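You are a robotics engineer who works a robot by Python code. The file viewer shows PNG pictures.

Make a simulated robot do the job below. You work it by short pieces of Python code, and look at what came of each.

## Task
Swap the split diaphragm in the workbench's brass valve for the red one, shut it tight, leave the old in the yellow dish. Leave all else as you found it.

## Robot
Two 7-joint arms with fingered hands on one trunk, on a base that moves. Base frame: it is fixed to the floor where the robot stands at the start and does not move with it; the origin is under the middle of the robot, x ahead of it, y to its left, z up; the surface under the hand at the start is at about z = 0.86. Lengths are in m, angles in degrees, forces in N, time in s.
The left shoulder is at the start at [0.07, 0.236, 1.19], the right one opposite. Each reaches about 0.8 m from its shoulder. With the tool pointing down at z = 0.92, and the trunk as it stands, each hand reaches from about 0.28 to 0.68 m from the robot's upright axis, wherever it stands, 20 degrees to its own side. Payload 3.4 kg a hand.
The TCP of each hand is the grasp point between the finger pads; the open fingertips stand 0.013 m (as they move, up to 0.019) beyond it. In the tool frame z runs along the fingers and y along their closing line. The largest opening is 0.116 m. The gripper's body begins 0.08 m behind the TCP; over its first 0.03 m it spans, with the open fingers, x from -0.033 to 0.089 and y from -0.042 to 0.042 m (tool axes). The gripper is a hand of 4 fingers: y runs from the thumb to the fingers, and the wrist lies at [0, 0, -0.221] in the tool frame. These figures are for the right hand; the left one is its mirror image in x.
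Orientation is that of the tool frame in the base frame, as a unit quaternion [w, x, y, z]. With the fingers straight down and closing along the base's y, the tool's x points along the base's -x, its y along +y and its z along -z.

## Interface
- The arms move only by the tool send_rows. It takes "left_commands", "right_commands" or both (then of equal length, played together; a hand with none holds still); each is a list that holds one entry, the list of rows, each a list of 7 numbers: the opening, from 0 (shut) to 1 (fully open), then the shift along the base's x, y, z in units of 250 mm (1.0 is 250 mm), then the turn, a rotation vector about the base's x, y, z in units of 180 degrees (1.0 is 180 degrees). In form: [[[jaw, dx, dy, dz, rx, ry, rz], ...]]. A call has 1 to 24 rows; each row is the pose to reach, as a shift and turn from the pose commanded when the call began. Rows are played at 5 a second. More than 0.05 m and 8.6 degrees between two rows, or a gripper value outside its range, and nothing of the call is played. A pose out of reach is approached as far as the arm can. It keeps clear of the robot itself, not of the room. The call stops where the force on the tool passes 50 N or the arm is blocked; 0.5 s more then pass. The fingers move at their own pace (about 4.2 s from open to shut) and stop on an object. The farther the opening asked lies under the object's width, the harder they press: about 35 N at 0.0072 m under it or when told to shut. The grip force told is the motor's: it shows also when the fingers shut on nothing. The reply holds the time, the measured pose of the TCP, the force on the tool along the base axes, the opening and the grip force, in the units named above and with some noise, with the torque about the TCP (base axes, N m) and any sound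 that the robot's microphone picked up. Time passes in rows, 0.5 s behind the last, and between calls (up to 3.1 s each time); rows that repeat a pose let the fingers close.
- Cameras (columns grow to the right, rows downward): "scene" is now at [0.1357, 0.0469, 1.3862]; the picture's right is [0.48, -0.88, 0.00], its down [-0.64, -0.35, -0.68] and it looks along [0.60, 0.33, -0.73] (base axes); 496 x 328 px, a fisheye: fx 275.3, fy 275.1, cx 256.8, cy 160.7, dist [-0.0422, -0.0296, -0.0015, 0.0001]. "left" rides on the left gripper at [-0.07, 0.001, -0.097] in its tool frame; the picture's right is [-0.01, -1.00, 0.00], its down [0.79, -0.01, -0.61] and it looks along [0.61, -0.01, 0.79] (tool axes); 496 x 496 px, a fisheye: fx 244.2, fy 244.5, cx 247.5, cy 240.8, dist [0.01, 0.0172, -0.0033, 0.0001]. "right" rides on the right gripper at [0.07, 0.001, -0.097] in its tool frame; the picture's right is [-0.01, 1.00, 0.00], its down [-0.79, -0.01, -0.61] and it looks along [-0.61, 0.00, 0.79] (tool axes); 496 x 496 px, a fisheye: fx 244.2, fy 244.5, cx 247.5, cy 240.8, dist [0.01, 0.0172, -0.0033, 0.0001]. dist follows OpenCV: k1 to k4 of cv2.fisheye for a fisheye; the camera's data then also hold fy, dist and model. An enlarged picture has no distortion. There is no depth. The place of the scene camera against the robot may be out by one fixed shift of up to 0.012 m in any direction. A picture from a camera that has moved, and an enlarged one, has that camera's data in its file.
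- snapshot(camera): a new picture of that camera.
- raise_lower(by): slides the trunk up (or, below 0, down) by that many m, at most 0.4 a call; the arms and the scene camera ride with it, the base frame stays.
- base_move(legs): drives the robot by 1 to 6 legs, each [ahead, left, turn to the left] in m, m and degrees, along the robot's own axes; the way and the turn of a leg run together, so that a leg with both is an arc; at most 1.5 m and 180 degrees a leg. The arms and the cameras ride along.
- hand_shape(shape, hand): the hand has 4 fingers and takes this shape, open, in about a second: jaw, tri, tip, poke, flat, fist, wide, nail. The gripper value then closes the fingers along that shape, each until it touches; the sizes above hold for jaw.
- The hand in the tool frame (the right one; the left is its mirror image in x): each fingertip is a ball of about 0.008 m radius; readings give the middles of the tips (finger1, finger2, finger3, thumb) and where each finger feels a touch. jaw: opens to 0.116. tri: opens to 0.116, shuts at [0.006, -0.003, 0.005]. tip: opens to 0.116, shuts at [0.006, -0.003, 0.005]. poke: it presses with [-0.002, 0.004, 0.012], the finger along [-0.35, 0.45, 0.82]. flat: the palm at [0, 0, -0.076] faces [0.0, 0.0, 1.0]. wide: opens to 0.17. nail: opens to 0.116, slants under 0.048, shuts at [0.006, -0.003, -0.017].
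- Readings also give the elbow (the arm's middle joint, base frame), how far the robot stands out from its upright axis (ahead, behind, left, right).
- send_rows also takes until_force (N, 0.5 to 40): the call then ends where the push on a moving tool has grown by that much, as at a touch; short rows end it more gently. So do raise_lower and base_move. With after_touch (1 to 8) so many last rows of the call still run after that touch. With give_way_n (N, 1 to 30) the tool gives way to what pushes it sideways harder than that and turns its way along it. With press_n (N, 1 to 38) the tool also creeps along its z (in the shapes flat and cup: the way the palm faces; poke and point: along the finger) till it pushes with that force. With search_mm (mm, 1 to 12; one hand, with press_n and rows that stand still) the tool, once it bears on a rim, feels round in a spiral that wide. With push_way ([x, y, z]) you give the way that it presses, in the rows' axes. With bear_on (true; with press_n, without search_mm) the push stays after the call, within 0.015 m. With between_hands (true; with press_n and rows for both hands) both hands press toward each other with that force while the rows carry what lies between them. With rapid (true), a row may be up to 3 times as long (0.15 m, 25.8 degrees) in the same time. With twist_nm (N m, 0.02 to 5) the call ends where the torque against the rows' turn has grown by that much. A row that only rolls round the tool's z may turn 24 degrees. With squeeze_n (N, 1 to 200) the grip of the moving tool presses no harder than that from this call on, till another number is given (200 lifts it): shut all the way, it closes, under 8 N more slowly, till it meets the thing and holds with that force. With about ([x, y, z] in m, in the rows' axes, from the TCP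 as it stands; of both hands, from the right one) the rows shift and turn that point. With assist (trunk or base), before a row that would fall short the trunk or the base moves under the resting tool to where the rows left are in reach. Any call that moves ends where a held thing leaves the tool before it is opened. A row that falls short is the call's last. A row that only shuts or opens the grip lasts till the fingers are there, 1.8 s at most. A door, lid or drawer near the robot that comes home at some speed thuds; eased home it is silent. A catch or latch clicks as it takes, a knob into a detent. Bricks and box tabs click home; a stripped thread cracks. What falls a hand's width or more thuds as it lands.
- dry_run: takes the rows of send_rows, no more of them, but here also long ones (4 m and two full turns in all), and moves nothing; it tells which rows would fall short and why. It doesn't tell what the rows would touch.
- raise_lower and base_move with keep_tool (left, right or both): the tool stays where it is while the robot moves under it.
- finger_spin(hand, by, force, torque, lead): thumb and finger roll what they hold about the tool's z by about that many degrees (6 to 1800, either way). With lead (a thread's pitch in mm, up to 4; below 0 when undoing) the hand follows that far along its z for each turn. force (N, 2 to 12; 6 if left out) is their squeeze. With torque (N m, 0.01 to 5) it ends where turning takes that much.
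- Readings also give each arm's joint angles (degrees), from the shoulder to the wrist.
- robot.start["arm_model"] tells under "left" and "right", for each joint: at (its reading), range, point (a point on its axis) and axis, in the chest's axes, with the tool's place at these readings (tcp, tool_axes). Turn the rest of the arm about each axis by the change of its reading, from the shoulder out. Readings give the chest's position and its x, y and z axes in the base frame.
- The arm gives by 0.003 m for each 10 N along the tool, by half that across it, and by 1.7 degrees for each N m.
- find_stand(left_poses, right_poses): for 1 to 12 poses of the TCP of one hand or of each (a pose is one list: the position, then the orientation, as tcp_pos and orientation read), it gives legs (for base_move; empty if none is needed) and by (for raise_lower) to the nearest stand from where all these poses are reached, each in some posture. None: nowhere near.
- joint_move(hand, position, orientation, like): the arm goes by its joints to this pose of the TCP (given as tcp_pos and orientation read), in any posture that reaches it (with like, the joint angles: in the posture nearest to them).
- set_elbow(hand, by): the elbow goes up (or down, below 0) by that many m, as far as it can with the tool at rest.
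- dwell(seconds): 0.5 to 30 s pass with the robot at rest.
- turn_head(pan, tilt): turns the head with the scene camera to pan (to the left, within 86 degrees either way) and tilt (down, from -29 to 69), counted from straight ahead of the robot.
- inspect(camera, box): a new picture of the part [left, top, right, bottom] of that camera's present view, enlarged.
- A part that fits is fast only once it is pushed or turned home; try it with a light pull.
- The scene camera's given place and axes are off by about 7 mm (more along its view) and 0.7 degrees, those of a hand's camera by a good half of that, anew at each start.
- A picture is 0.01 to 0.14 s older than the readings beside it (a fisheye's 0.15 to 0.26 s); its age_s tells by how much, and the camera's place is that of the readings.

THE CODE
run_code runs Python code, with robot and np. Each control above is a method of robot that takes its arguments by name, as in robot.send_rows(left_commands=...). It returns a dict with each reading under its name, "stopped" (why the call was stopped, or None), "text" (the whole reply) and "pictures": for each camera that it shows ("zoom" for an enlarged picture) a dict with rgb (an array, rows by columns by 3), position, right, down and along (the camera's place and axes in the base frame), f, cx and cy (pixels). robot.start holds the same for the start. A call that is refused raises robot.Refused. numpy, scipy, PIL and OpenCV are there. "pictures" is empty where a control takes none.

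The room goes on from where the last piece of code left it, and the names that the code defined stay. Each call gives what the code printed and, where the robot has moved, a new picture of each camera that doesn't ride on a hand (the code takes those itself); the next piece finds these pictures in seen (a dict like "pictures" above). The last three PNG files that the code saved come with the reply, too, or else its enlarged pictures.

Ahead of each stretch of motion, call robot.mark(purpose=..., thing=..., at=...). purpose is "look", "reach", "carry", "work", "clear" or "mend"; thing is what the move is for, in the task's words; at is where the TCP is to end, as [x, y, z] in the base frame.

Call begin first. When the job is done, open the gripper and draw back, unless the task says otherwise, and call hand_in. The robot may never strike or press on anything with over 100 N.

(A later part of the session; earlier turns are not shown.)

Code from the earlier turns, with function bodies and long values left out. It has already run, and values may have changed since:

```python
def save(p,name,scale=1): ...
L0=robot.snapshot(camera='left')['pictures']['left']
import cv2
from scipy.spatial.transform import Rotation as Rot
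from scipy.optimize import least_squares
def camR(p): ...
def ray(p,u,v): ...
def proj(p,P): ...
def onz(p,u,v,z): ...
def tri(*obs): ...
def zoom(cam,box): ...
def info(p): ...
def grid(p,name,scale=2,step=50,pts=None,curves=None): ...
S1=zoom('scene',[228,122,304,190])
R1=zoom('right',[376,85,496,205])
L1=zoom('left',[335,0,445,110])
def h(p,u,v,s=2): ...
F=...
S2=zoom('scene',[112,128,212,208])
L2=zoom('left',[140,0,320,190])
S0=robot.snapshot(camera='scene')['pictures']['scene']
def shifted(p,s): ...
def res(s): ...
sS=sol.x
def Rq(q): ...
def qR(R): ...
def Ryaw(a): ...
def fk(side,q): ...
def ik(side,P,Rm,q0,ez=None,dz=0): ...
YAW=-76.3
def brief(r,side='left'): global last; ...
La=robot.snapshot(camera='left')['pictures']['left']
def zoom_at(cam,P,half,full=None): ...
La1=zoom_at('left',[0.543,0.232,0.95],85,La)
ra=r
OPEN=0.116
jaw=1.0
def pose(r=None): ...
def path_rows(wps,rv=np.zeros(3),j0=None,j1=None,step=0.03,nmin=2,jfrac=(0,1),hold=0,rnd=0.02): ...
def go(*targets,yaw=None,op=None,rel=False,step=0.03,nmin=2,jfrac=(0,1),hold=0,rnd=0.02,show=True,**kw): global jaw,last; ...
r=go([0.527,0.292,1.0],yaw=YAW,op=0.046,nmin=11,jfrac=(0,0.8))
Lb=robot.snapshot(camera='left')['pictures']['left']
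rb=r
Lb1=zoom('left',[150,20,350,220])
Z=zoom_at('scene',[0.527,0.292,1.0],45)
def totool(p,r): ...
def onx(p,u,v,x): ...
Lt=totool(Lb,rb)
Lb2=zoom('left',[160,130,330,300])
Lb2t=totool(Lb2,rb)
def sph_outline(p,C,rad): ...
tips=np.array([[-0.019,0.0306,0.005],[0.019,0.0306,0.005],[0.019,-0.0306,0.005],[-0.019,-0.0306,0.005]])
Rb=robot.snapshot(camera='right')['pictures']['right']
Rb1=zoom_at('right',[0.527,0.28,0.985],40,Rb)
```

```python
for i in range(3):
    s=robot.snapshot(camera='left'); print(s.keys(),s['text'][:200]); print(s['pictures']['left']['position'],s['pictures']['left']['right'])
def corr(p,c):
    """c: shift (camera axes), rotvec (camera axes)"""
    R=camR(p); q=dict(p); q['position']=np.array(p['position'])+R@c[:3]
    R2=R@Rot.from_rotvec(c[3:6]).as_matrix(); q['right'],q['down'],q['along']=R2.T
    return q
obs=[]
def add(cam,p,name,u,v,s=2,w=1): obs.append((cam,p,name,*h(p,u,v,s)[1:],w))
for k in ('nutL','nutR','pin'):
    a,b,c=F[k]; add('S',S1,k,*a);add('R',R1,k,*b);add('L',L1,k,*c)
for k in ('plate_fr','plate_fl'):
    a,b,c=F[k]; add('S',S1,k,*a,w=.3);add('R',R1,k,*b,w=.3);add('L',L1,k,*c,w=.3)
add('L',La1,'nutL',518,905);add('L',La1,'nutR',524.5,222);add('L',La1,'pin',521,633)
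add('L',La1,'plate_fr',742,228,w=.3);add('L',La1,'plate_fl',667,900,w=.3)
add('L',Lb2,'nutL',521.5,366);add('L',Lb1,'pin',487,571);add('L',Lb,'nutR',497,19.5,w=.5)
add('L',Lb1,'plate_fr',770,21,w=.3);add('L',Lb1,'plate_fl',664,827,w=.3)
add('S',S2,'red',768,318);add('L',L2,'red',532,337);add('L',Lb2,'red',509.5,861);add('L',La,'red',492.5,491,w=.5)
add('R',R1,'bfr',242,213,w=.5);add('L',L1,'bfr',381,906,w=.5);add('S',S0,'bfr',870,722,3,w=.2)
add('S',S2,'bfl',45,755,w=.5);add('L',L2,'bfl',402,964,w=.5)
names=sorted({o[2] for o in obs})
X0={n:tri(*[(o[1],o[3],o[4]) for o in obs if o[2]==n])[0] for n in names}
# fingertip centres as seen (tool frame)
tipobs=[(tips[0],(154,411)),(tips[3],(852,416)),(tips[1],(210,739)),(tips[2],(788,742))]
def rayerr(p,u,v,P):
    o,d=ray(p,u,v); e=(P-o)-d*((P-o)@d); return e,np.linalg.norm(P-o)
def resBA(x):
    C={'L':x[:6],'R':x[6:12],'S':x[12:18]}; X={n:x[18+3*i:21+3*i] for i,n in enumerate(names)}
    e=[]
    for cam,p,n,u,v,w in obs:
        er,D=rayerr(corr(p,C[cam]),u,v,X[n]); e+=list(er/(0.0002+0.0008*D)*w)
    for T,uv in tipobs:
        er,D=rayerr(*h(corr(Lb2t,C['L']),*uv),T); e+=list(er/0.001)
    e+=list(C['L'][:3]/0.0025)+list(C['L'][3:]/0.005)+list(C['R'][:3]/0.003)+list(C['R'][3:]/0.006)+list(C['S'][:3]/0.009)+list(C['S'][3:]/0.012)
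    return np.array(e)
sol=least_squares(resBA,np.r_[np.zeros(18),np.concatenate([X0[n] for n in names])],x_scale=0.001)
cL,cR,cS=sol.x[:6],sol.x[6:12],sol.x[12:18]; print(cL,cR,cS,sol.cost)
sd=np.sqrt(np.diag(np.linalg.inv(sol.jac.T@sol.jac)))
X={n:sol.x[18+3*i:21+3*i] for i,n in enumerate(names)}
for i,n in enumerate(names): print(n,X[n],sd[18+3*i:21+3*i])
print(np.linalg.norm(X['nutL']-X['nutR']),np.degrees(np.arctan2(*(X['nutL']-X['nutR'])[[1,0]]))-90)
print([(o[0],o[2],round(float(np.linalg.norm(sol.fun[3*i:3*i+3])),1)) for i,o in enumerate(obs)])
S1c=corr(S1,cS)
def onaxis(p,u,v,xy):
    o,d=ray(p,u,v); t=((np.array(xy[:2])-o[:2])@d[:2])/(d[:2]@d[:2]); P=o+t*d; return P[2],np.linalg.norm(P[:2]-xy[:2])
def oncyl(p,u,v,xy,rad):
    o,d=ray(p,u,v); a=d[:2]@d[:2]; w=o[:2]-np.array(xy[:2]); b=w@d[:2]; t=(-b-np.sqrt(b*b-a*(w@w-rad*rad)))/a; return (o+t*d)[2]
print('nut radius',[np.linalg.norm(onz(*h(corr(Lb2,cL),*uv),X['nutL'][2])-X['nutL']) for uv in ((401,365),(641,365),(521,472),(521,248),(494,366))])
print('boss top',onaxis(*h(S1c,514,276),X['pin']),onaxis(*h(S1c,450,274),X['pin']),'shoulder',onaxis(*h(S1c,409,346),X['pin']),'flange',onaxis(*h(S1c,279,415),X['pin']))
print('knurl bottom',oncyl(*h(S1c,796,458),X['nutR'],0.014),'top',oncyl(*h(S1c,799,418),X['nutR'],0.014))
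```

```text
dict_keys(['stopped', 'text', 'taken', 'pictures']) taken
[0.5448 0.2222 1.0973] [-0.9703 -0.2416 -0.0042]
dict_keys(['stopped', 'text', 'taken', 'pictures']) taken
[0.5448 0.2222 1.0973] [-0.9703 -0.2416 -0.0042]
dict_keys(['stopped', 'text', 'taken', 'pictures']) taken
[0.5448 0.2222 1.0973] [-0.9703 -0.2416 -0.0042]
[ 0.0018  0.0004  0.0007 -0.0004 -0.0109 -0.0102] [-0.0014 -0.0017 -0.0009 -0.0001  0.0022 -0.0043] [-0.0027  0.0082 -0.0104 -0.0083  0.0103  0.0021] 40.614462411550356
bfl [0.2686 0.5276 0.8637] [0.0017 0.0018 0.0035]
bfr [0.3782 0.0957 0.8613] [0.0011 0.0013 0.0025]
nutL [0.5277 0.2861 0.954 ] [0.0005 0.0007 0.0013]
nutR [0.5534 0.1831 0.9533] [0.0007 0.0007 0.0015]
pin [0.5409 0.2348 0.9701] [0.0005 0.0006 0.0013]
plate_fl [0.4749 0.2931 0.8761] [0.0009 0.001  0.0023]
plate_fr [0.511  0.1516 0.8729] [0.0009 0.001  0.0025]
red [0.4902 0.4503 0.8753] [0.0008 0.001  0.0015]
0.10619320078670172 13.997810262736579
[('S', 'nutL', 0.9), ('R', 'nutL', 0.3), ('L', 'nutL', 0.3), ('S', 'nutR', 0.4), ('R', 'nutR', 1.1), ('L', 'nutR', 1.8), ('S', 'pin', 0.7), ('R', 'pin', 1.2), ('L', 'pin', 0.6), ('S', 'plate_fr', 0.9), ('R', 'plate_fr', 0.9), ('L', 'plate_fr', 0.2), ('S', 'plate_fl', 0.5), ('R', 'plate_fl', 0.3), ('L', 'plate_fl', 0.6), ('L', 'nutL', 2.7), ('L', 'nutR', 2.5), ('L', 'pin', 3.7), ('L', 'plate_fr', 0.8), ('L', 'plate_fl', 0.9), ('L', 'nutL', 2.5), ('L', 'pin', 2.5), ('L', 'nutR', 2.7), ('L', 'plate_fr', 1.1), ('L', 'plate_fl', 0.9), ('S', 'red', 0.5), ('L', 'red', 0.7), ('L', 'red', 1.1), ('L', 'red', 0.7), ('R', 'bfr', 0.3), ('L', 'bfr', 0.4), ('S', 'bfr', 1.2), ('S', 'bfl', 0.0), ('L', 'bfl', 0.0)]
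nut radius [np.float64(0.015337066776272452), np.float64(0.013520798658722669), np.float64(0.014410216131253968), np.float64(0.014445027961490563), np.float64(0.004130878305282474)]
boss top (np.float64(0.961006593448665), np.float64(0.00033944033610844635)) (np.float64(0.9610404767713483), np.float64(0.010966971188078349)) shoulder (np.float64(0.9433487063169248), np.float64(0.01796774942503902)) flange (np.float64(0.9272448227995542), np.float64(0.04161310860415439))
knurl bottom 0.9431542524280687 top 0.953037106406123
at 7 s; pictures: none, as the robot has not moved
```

```python
Ln=robot.snapshot(camera='left')['pictures']['left']
for p in (La,La1,Lb,Lb1,Lb2,Ln): print(p['position'],p['right'],p['down'],p['age_s'],p['f'],p['cx'],p['cy'])
Ln1=zoom('left',[150,20,350,220])
g=lambda p:cv2.cvtColor(np.asarray(p['rgb']).astype(np.uint8),cv2.COLOR_RGB2GRAY).astype(np.float32)
print(cv2.phaseCorrelate(g(Lb1)[:400],g(Ln1)[:400]))
for c in (np.zeros(6),cL):
  for p,uv,z in ((L1,(328,289),0.954),(La1,(518,905),0.954),(La,(498.5,292),0.954),(Lb1,(487.5,878),0.954),(Lb2,(521.5,366),0.954),(Lb,(498,372),0.954),(L1,(657,129),0.97),(La1,(521,633),0.97),(Lb1,(487,571),0.97)):
    print(onz(*h(corr(p,c),*uv),z))
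  print()
for p,r in ((L0,robot.start),(La,ra),(Lb,rb)):
    t=totool(p,r); print(t['position'],t['right'],t['along'], Rq(r['left_orientation']).apply([0,0,1]))
    pp,RR,_=fk('left',r['left_joint angles']); CA=np.array(r['chest axes']).T; print('  fk',CA@pp+r['chest position'],r['left_tcp_pos'],CA@RR[:,2],r['chest axes'])
```

```text
[0.5416 0.2322 1.1581] [-0.9686 -0.2487  0.0017] [-0.197   0.7714  0.6052] 0.201 244.2 247.5 240.8
[0.5416 0.2322 1.1581] [-0.9686 -0.2487  0.0017] [-0.197   0.7714  0.6052] 0.201 400.4 255.0 615.0
[0.5448 0.2222 1.0973] [-0.9703 -0.2416 -0.0042] [-0.1946  0.7709  0.6066] 0.21 244.2 247.5 240.8
[0.5448 0.2222 1.0973] [-0.9703 -0.2416 -0.0042] [-0.1946  0.7709  0.6066] 0.21 396.9 240.9 529.7
[0.5448 0.2222 1.0973] [-0.9703 -0.2416 -0.0042] [-0.1946  0.7709  0.6066] 0.21 637.0 255.7 327.6
[0.5448 0.2222 1.0973] [-0.9703 -0.2416 -0.0042] [-0.1946  0.7709  0.6066] 0.21 244.2 247.5 240.8
((0.0013843062725698019, 0.010414114477697467), 0.9402872280502319)
[0.5293 0.2823 0.954 ]
[0.5258 0.2851 0.954 ]
[0.5264 0.2848 0.954 ]
[0.5287 0.2853 0.954 ]
[0.5285 0.2855 0.954 ]
[0.5289 0.2854 0.954 ]
[0.5434 0.23   0.97  ]
[0.539  0.2333 0.97  ]
[0.5416 0.2345 0.97  ]

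[0.5276 0.2859 0.954 ]
[0.5267 0.2861 0.954 ]
[0.5273 0.2858 0.954 ]
[0.5287 0.286  0.954 ]
[0.5285 0.2862 0.954 ]
[0.5289 0.2861 0.954 ]
[0.5412 0.2346 0.97  ]
[0.5397 0.2343 0.97  ]
[0.5415 0.2353 0.97  ]

[-0.0687  0.0006 -0.0977] [-0.0086 -1.      0.0001] [ 0.6068 -0.0051  0.7949] [ 0.  0. -1.]
  fk [0.3521 0.4263 1.1235] [0.3559, 0.4271, 1.122] [ 0.0031  0.0014 -1.    ] [[1.0, 0.0, -0.0025], [0.0, 1.0, -0.0016], [0.0025, 0.0016, 1.0]]
[-0.071  -0.0001 -0.0986] [-0.0075 -1.      0.0002] [ 0.6083 -0.0044  0.7937] [-0.0009 -0.0044 -1.    ]
  fk [0.5228 0.2982 1.0622] [0.5245, 0.3007, 1.0592] [ 0.0017 -0.001  -1.    ] [[1.0, 0.0, -0.0033], [0.0, 1.0, -0.0013], [0.0033, 0.0013, 1.0]]
[-0.0698  0.     -0.0965] [-0.0102 -0.9999 -0.0018] [ 0.6049 -0.0076  0.7963] [ 0.0053  0.0035 -1.    ]
  fk [0.5261 0.2882 1.0033] [0.5291, 0.2904, 1.001] [ 0.0054  0.0021 -1.    ] [[1.0, 0.0, -0.0034], [0.0, 1.0, -0.0013], [0.0034, 0.0013, 1.0]]
at 7 s; pictures: 046_zoom.png
```

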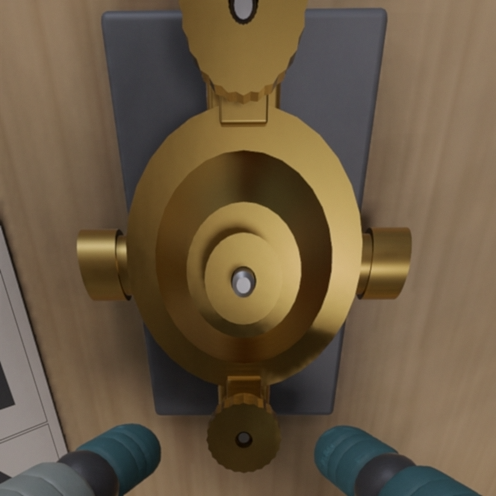

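```python
NOM=dict(position=np.array([-0.07,0.0003,-0.0972]),right=np.array([-0.0088,-1,-0.0005]),down=np.array([0.795,-0.0069,-0.6066]),along=np.array([0.6066,-0.0057,0.795]))
CT=corr(NOM,cL)
def tc(p):
    q=dict(p)
    for k in ('position','right','down','along'): q[k]=CT[k]
    return q
def wc(p,r=None):
    P,R=pose(r); q=tc(p); q['position']=P+R.apply(q['position'])
    for k in ('right','down','along'): q[k]=R.apply(q[k])
    return q
for T,uv in tipobs: print(T,onz(*h(tc(Lb2),*uv),0.005))
nt=onz(*h(tc(Lb2),521.5,366),1.001-0.954); print('nut in tool',nt)
d=pose()[1].apply(nt)+[0,0,0.0012]; print(d)
robot.mark(purpose='reach',thing='left thumb nut of the brass valve',at=list(map(float,pose()[0]+d)))
r=go(d,rel=True,op=0.024,nmin=5,hold=1,until_force=4)
Lc=robot.snapshot(camera='left')['pictures']['left']; rc=r; grid(Lc,'a.png')
Lc1=zoom('left',[200,165,296,261]); 
def circ(p,C,rad,n=120):
    t=np.linspace(0,2*np.pi,n); return proj(p,np.array(C)+rad*np.stack([np.cos(t),np.sin(t),0*t],1))
def tipsof(r):
    y=r['left_opening']/2+0.008; return np.array([[-0.019,y,0.005],[0.019,y,0.005],[0.019,-y,0.005],[-0.019,-y,0.005]])
grid(Lc1,'b.png',curves=[sph_outline(tc(Lc1),t,0.008) for t in tipsof(r)]+[circ(tc(Lc1),[0,0,0.0012],0.0144)],pts=[proj(tc(Lc1),[0,0,0.0012])])
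Sc=zoom_at('scene',[0.527,0.27,0.96],42); grid(Sc,'c.png')
```

```text
[-0.019   0.0306  0.005 ] [-0.0179  0.031   0.005 ]
[-0.019  -0.0306  0.005 ] [-0.0185 -0.0304  0.005 ]
[0.019  0.0306 0.005 ] [0.0204 0.0311 0.005 ]
[ 0.019  -0.0306  0.005 ] [ 0.0194 -0.0302  0.005 ]
nut in tool [-0.0035 -0.0013  0.047 ]
[-0.0002 -0.0035 -0.0458]
clock: 9.2
left_tcp_pos: [0.5282, 0.2885, 0.9549]
left_orientation: [0.001, 0.62, 0.785, 0.003]
left_force: [0.0, -0.1, 0.0]
left_moment: [-0.05, -0.03, 0.0]
left_opening: 0.0243
left_finger_force: 0.1
left_shape: tip
left_fingertips: [[-0.0186, 0.0213, 0.005], [0.0187, 0.0201, 0.004], [0.0188, -0.0203, 0.0032], [-0.0197, -0.0198, 0.0053]]
left_joint angles: [90.6, 52.8, -92.7, 87.7, 90.1, -87.5, 48.3]
left_elbow: [0.2572, 0.4376, 1.1912]
left joints allow a turn about the tool's z of: [220.0, -120.0]
robot x, y, heading: [0.0019, 0.001, -0.1]
chest position: [0.0045, 0.0008, 1.1906]
at 9 s; pictures: scene, a.png, b.png, c.png
```

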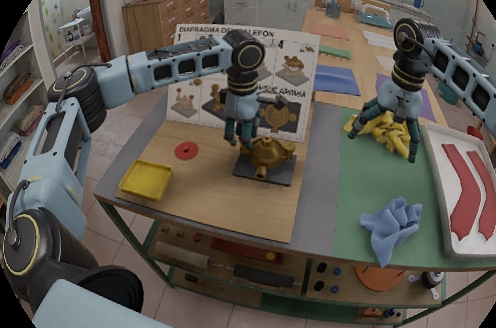

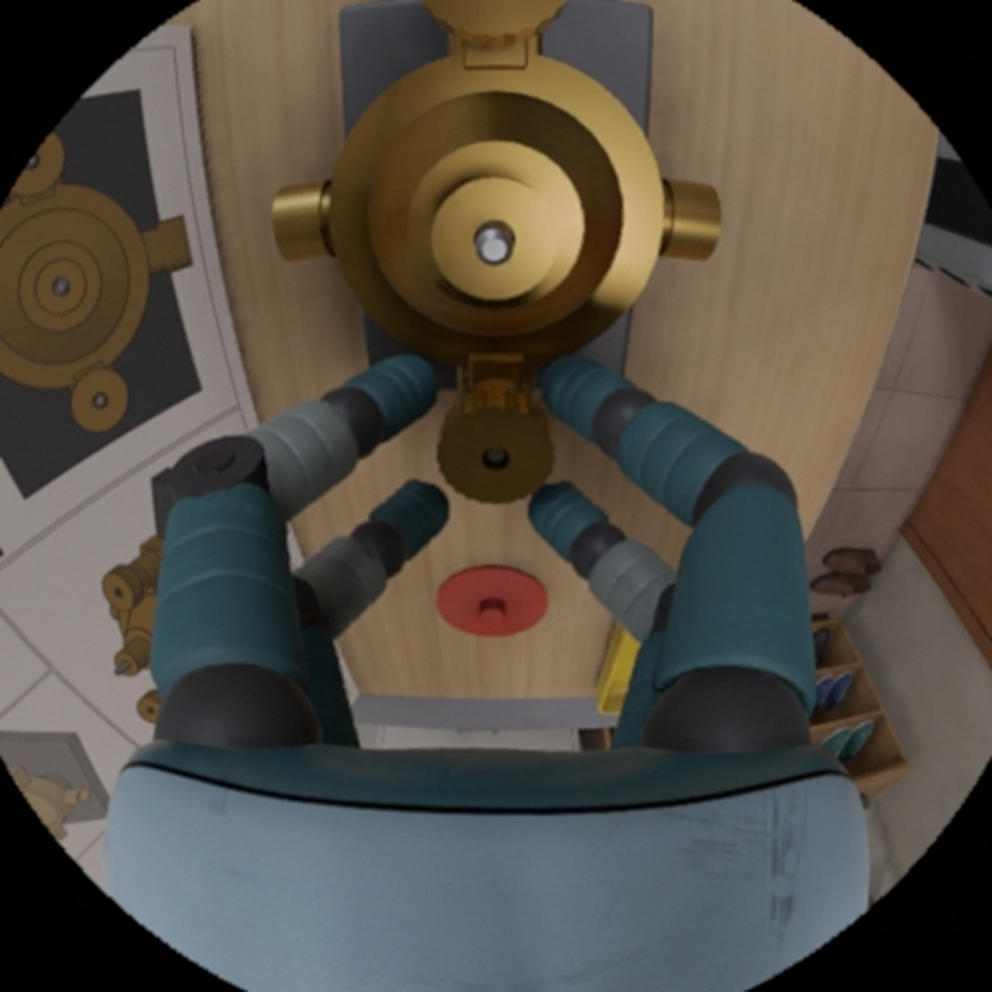

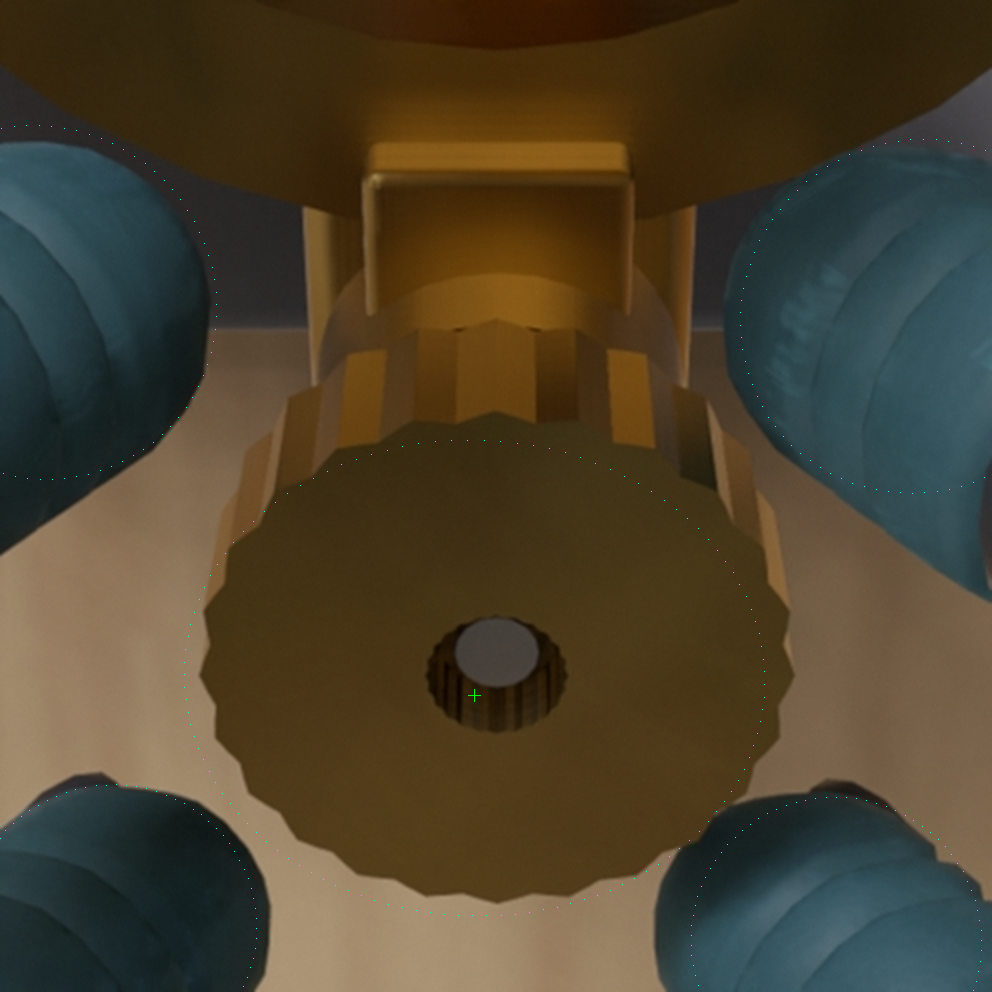

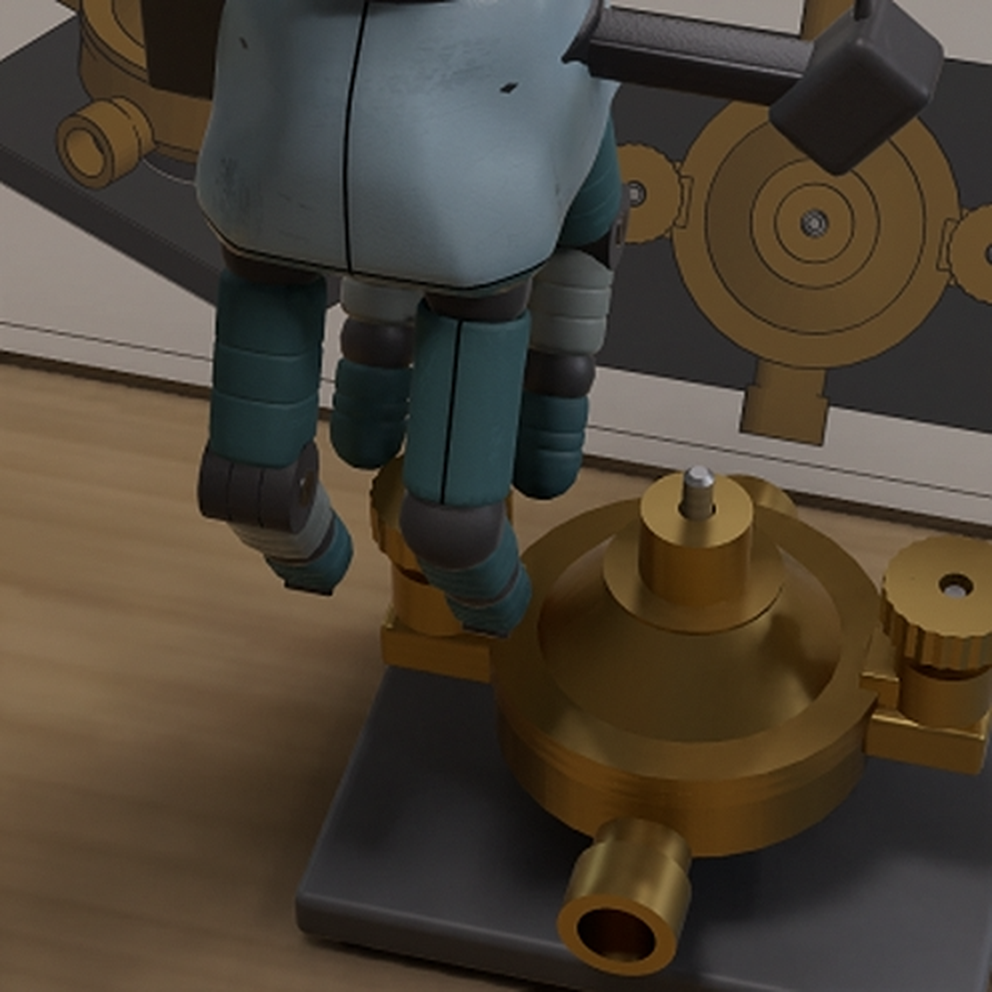

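```python
Lc2=zoom('left',[160,40,340,260]); grid(Lc2,'a.png')
Lc3=zoom('left',[170,150,326,306]); grid(Lc3,'b.png',curves=[sph_outline(tc(Lc3),t,0.008) for t in tipsof(rc)])
P,R=pose(rc); Scc=corr(Sc,cS)
grid(Sc,'c.png',curves=[sph_outline(Scc,P+R.apply(t),0.008) for t in tipsof(rc)]+[circ(Scc,X['nutL'],0.0145),circ(Scc,X['nutR'],0.0145)],pts=[proj(Scc,X['pin'])])
for p,rr,a,b in ((La1,ra,(460,905),(579,905)),(Lb2,rb,(401,365),(641,365)),(Lc1,rc,(199,675),(795,676))):
    A=onz(*h(tc(p),*a),CT['position'][2]+1);B=onz(*h(tc(p),*b),CT['position'][2]+1)
    w=np.linalg.norm(A-B); print(w,[ (D,round(D/w+CT['position'][2],4),round(rr['left_tcp_pos'][2]-(D/w+CT['position'][2]),4)) for D in (0.028,0.029,0.03)])
```

```text
0.1426738822109796 [(0.028, np.float64(0.0994), np.float64(0.9598)), (0.029, np.float64(0.1064), np.float64(0.9528)), (0.03, np.float64(0.1134), np.float64(0.9458))]
0.201862386575115 [(0.028, np.float64(0.0418), np.float64(0.9592)), (0.029, np.float64(0.0468), np.float64(0.9542)), (0.03, np.float64(0.0517), np.float64(0.9493))]
0.3003961511842321 [(0.028, np.float64(-0.0037), np.float64(0.9586)), (0.029, np.float64(-0.0003), np.float64(0.9552)), (0.03, np.float64(0.003), np.float64(0.9519))]
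at 9 s; pictures: a.png, b.png, c.png
```

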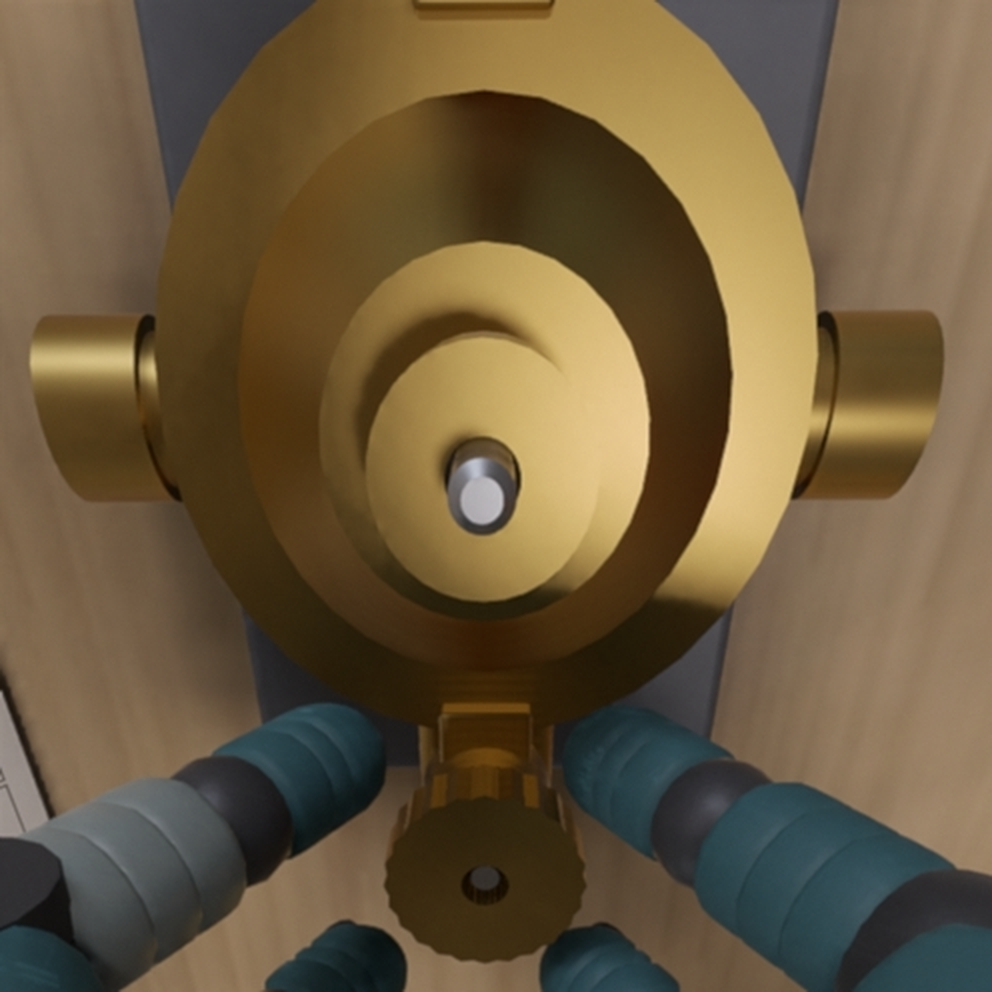

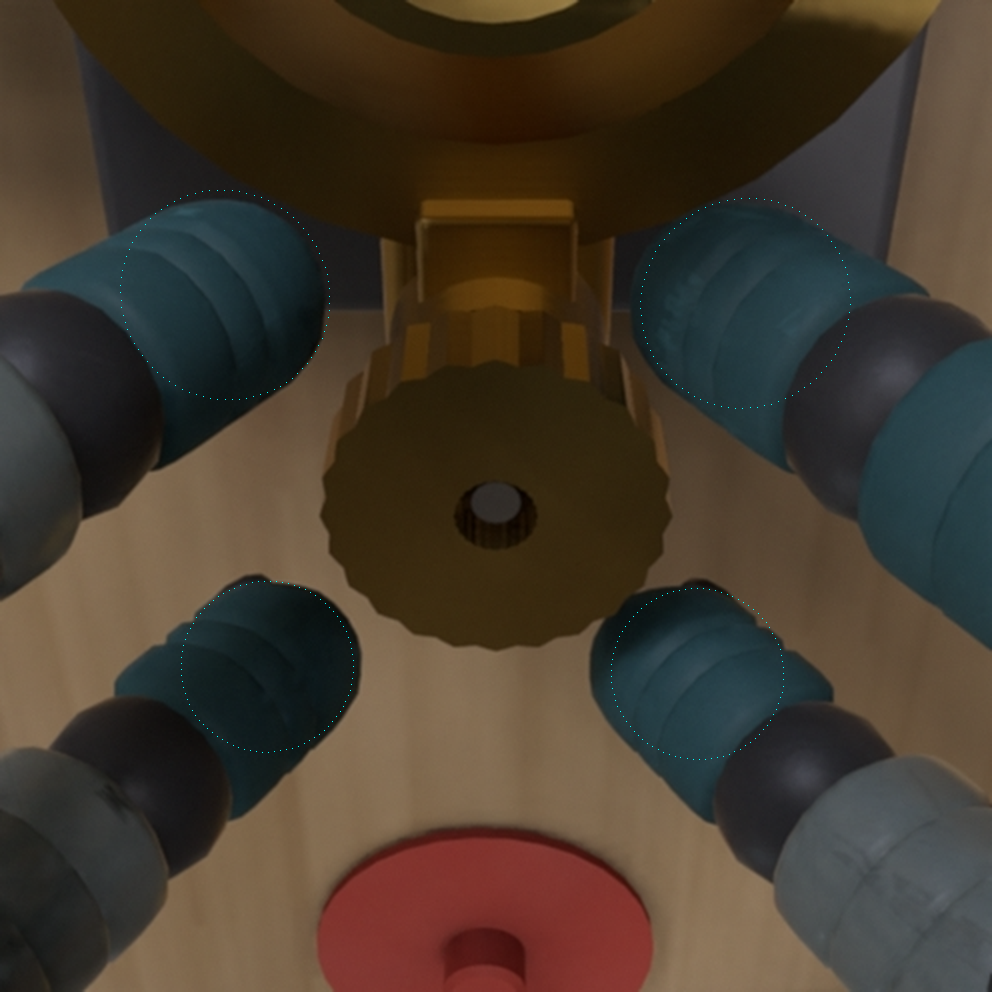

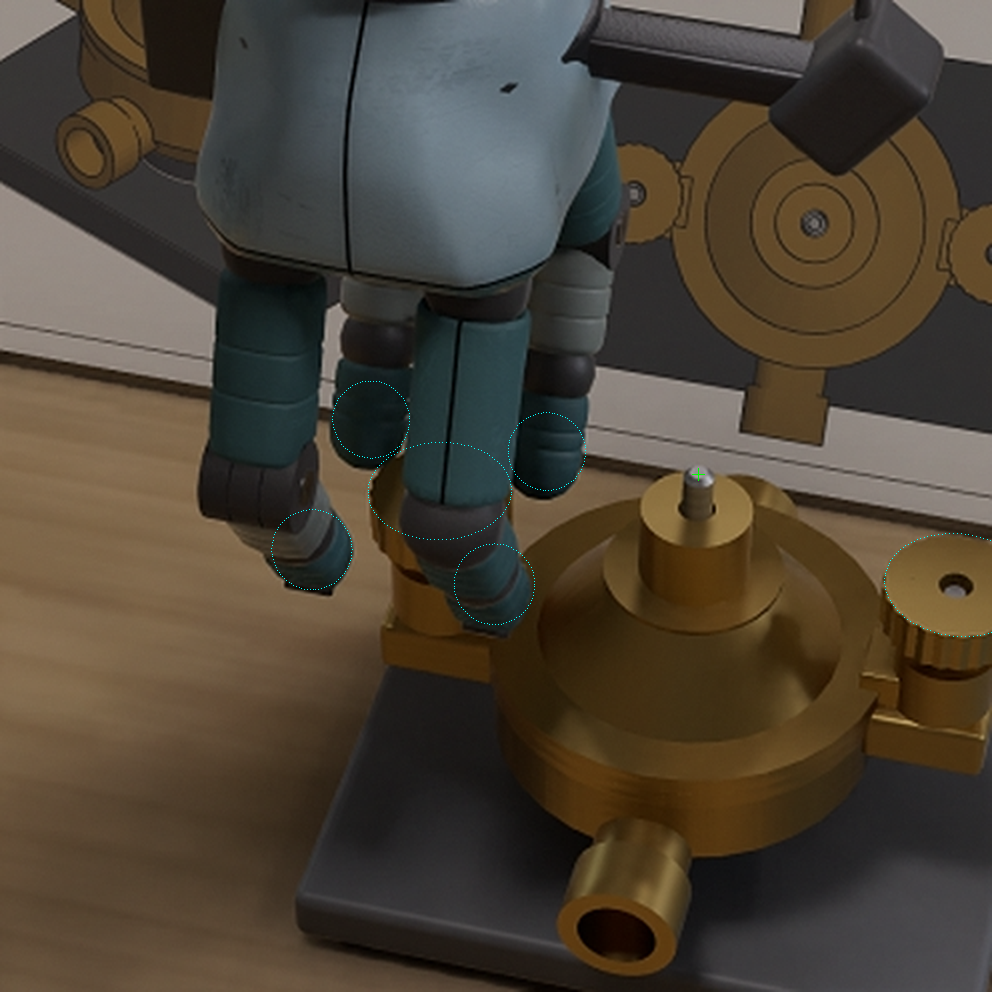

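```python
nt=onz(*h(tc(Lc1),497,674),-0.0008); print(nt)
d=pose()[1].apply([nt[0]-0.0003,nt[1]-0.0002,0])+[0,0,0.0016]; print(d)
def rows_(lst): return [[float(j),*map(float,np.array(p)/0.25),*map(float,np.array(rv)/180)] for j,p,rv in lst]
def send(lst,show=True,**kw):
    global last,jaw
    r=robot.send_rows(left_commands=[rows_(lst)],**kw); last=r; jaw=lst[-1][0]
    if show: brief(r)
    return r
Z3=np.zeros(3)
r=send([(0.018/OPEN,d*0.7,Z3),(0.013/OPEN,d,Z3),(0,d,Z3),(0,d,Z3),(0,d,Z3)],squeeze_n=20)
Ld=zoom('left',[170,150,326,306]); rd=r; grid(Ld,'a.png',curves=[sph_outline(tc(Ld),t,0.008) for t in np.array(r['left_fingertips'])]+[circ(tc(Ld),[0,0,0.001],0.0144)])
Ld2=zoom('left',[120,80,380,340]); grid(Ld2,'b.png')
Sd=zoom_at('scene',[0.527,0.27,0.96],42); grid(Sd,'c.png')
```

```text
[-0.0027 -0.0011 -0.0008]
[-0.0006 -0.0032  0.0016]
clock: 11.0
left_tcp_pos: [0.5276, 0.2852, 0.958]
left_orientation: [0.001, 0.619, 0.785, 0.003]
left_force: [1.9, 2.4, -0.1]
left_mean force: [0.41, 2.52, 0.24]
left_moment: [-0.05, -0.04, 0.0]
left_opening: 0.0037
left_finger_force: 17.1
left_shape: tip
left_fingertips: [[-0.0188, 0.0032, 0.0007], [0.0191, 0.0022, 0.0004], [0.0194, -0.0039, 0.0025], [-0.0193, -0.0024, 0.0019]]
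left_touch: [[-0.0132, 0.0014, 0.0012], -, -, [-0.0135, -0.0022, 0.0012]]
left_joint angles: [90.6, 52.5, -92.6, 88.0, 90.1, -87.7, 49.0]
left_elbow: [0.2601, 0.4361, 1.1878]
left joints allow a turn about the tool's z of: [220.0, -120.0]
robot x, y, heading: [0.0019, 0.001, -0.1]
chest position: [0.0043, 0.0032, 1.1904]
at 11 s; pictures: scene, a.png, b.png, c.png
```

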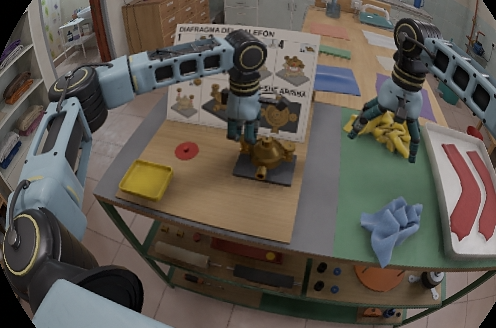

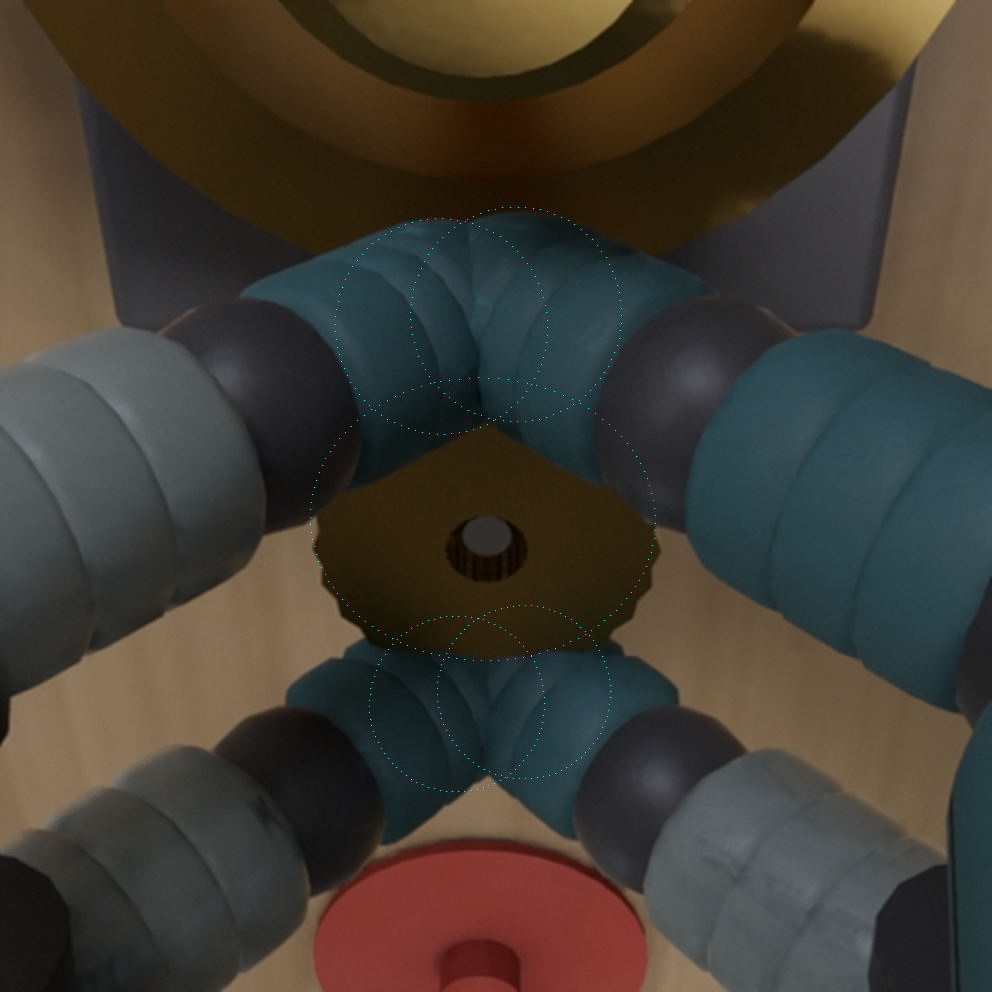

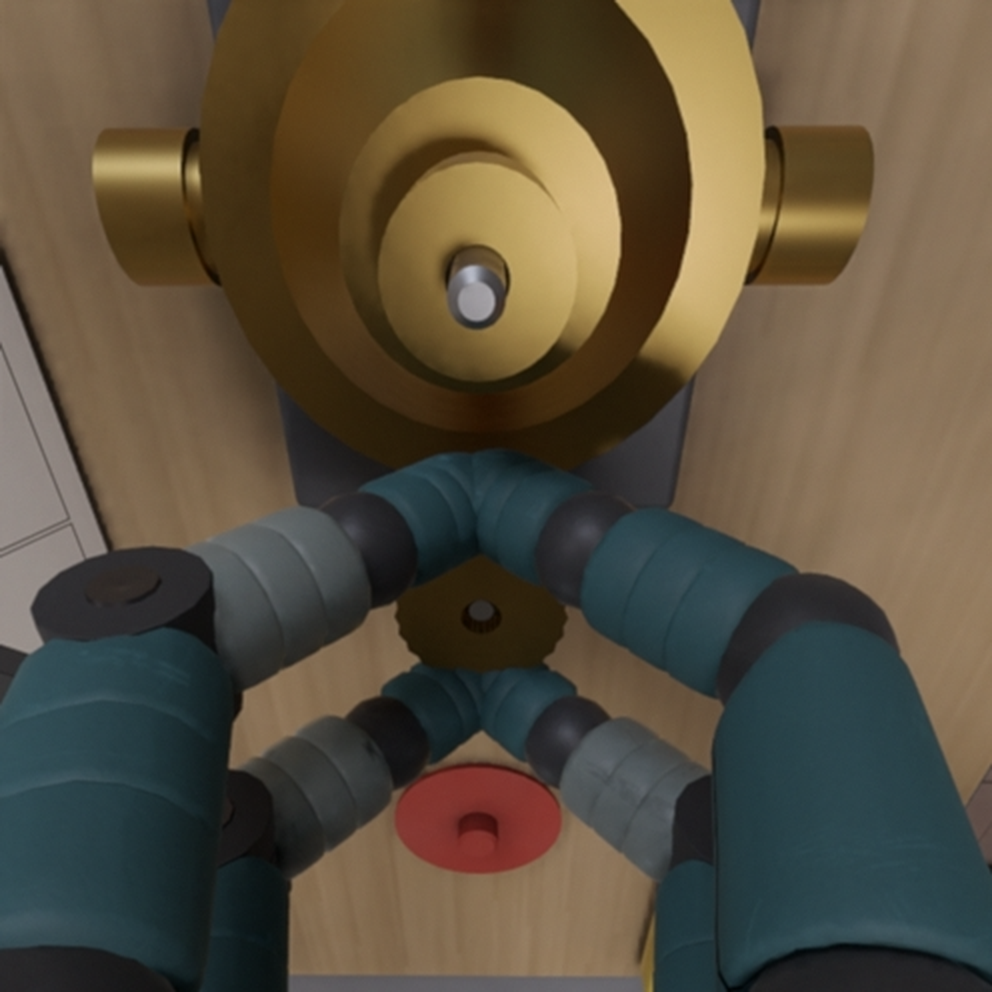

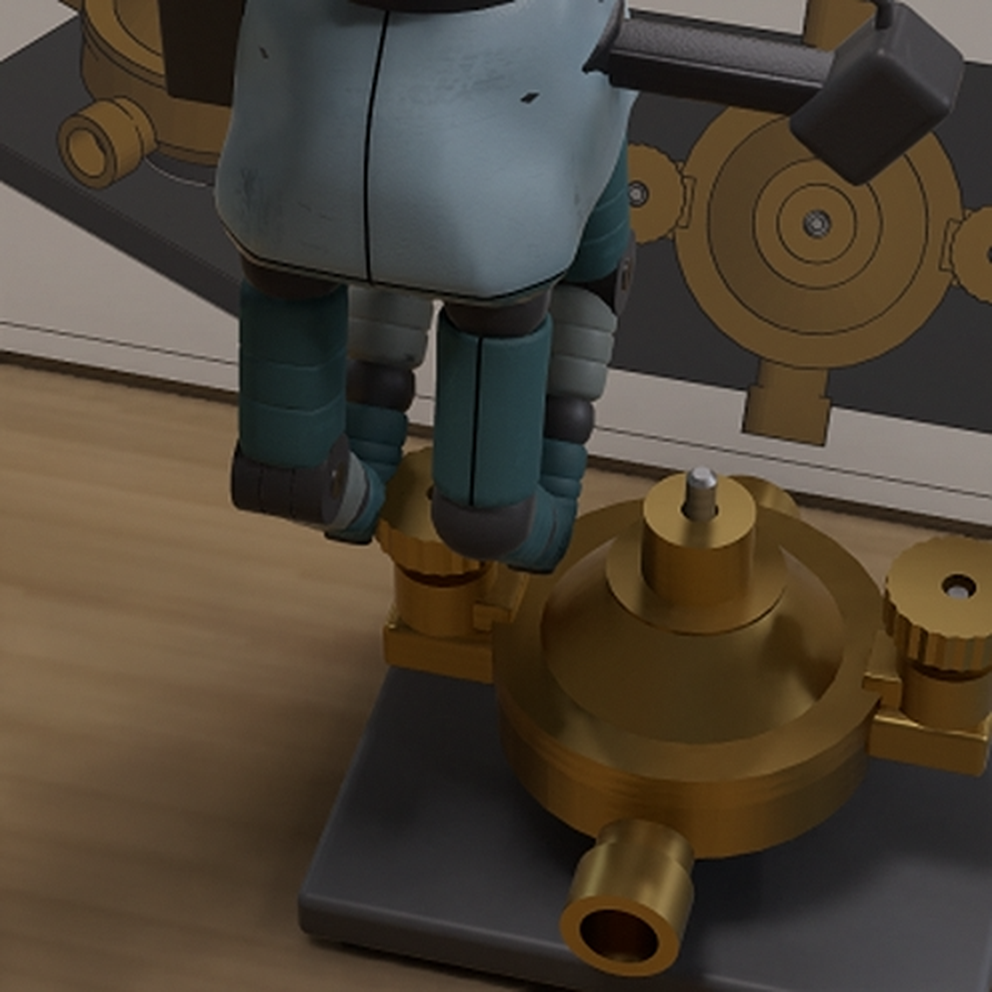

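```python
def solve2(p,uv_n,uv_p,dv=np.array([-0.053,0,-0.0163])):
    o,d1=ray(*h(tc(p),*uv_n));o,d2=ray(*h(tc(p),*uv_p))
    A=np.c_[-d1,d2][[0,2]]; t=np.linalg.solve(A,dv[[0,2]]); return o+t[0]*d1,o+t[1]*d2
print(solve2(La1,(518,905),(521,633)))
print(solve2(Lb1,(487.5,878),(487,571)))
print(solve2(Lc2,(485,885),(483,499)))
print(solve2(Ld2,(481,617),(476,301)))
Ld3=zoom('left',[204,182,290,268]); grid(Ld3,'a.png')
Rd=zoom('right',[436,125,496,185]); grid(Rd,'b.png')
Sd2=zoom_at('scene',[0.5277,0.286,0.955],20); grid(Sd2,'c.png')
print(rd['text'])
```

```text
(array([-0.0142, -0.001 ,  0.1052]), array([-0.0672, -0.0008,  0.0889]))
(array([-0.0033, -0.0011,  0.0481]), array([-0.0563, -0.0005,  0.0318]))
(array([-0.0017, -0.0011,  0.0008]), array([-0.0547, -0.0005, -0.0155]))
(array([ 0.0016, -0.0003,  0.0005]), array([-0.0514,  0.0003, -0.0158]))
clock: 11.0
left_tcp_pos: [0.5276, 0.2852, 0.958]
left_orientation: [0.001, 0.619, 0.785, 0.003]
left_force: [1.9, 2.4, -0.1]
left_mean force: [0.41, 2.52, 0.24]
left_moment: [-0.05, -0.04, 0.0]
left_opening: 0.0037
left_finger_force: 17.1
left_shape: tip
left_fingertips: [[-0.0188, 0.0032, 0.0007], [0.0191, 0.0022, 0.0004], [0.0194, -0.0039, 0.0025], [-0.0193, -0.0024, 0.0019]]
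left_touch: [[-0.0132, 0.0014, 0.0012], -, -, [-0.0135, -0.0022, 0.0012]]
left_joint angles: [90.6, 52.5, -92.6, 88.0, 90.1, -87.7, 49.0]
left_elbow: [0.2601, 0.4361, 1.1878]
right_tcp_pos: [0.5699, -0.0052, 1.054]
right_orientation: [-0.001, 0.0, 1.0, -0.001]
right_force: [0.3, -0.5, 0.0]
right_mean force: [0.01, 0.35, -0.21]
right_moment: [-0.06, -0.02, 0.0]
right_opening: 0.1158
right_finger_force: 0.0
right_shape: jaw
right_fingertips: [[0.0192, 0.0665, 0.0046], [-0.0186, 0.066, 0.0048], [-0.0189, -0.0656, 0.0046], [0.0183, -0.0661, 0.0048]]
right_joint angles: [107.0, -0.8, -105.5, 46.6, -67.0, 90.6, 135.2]
right_elbow: [0.3317, -0.2058, 1.2645]
left joints allow a turn about the tool's z of: [220.0, -120.0]
trunk travel left (down, up): [-0.696, 0.244]
robot x, y, heading: [0.0019, 0.001, -0.1]
stands out: [0.62, 0.263, 0.503, 0.292]
chest position: [0.0043, 0.0032, 1.1904]
chest axes: [[1.0, 0.0001, -0.0034], [-0.0001, 1.0, -0.0019], [0.0034, 0.0019, 1.0]]
head pan, tilt: [28.5, 46.9]
at 11 s; pictures: a.png, b.png, c.png
```

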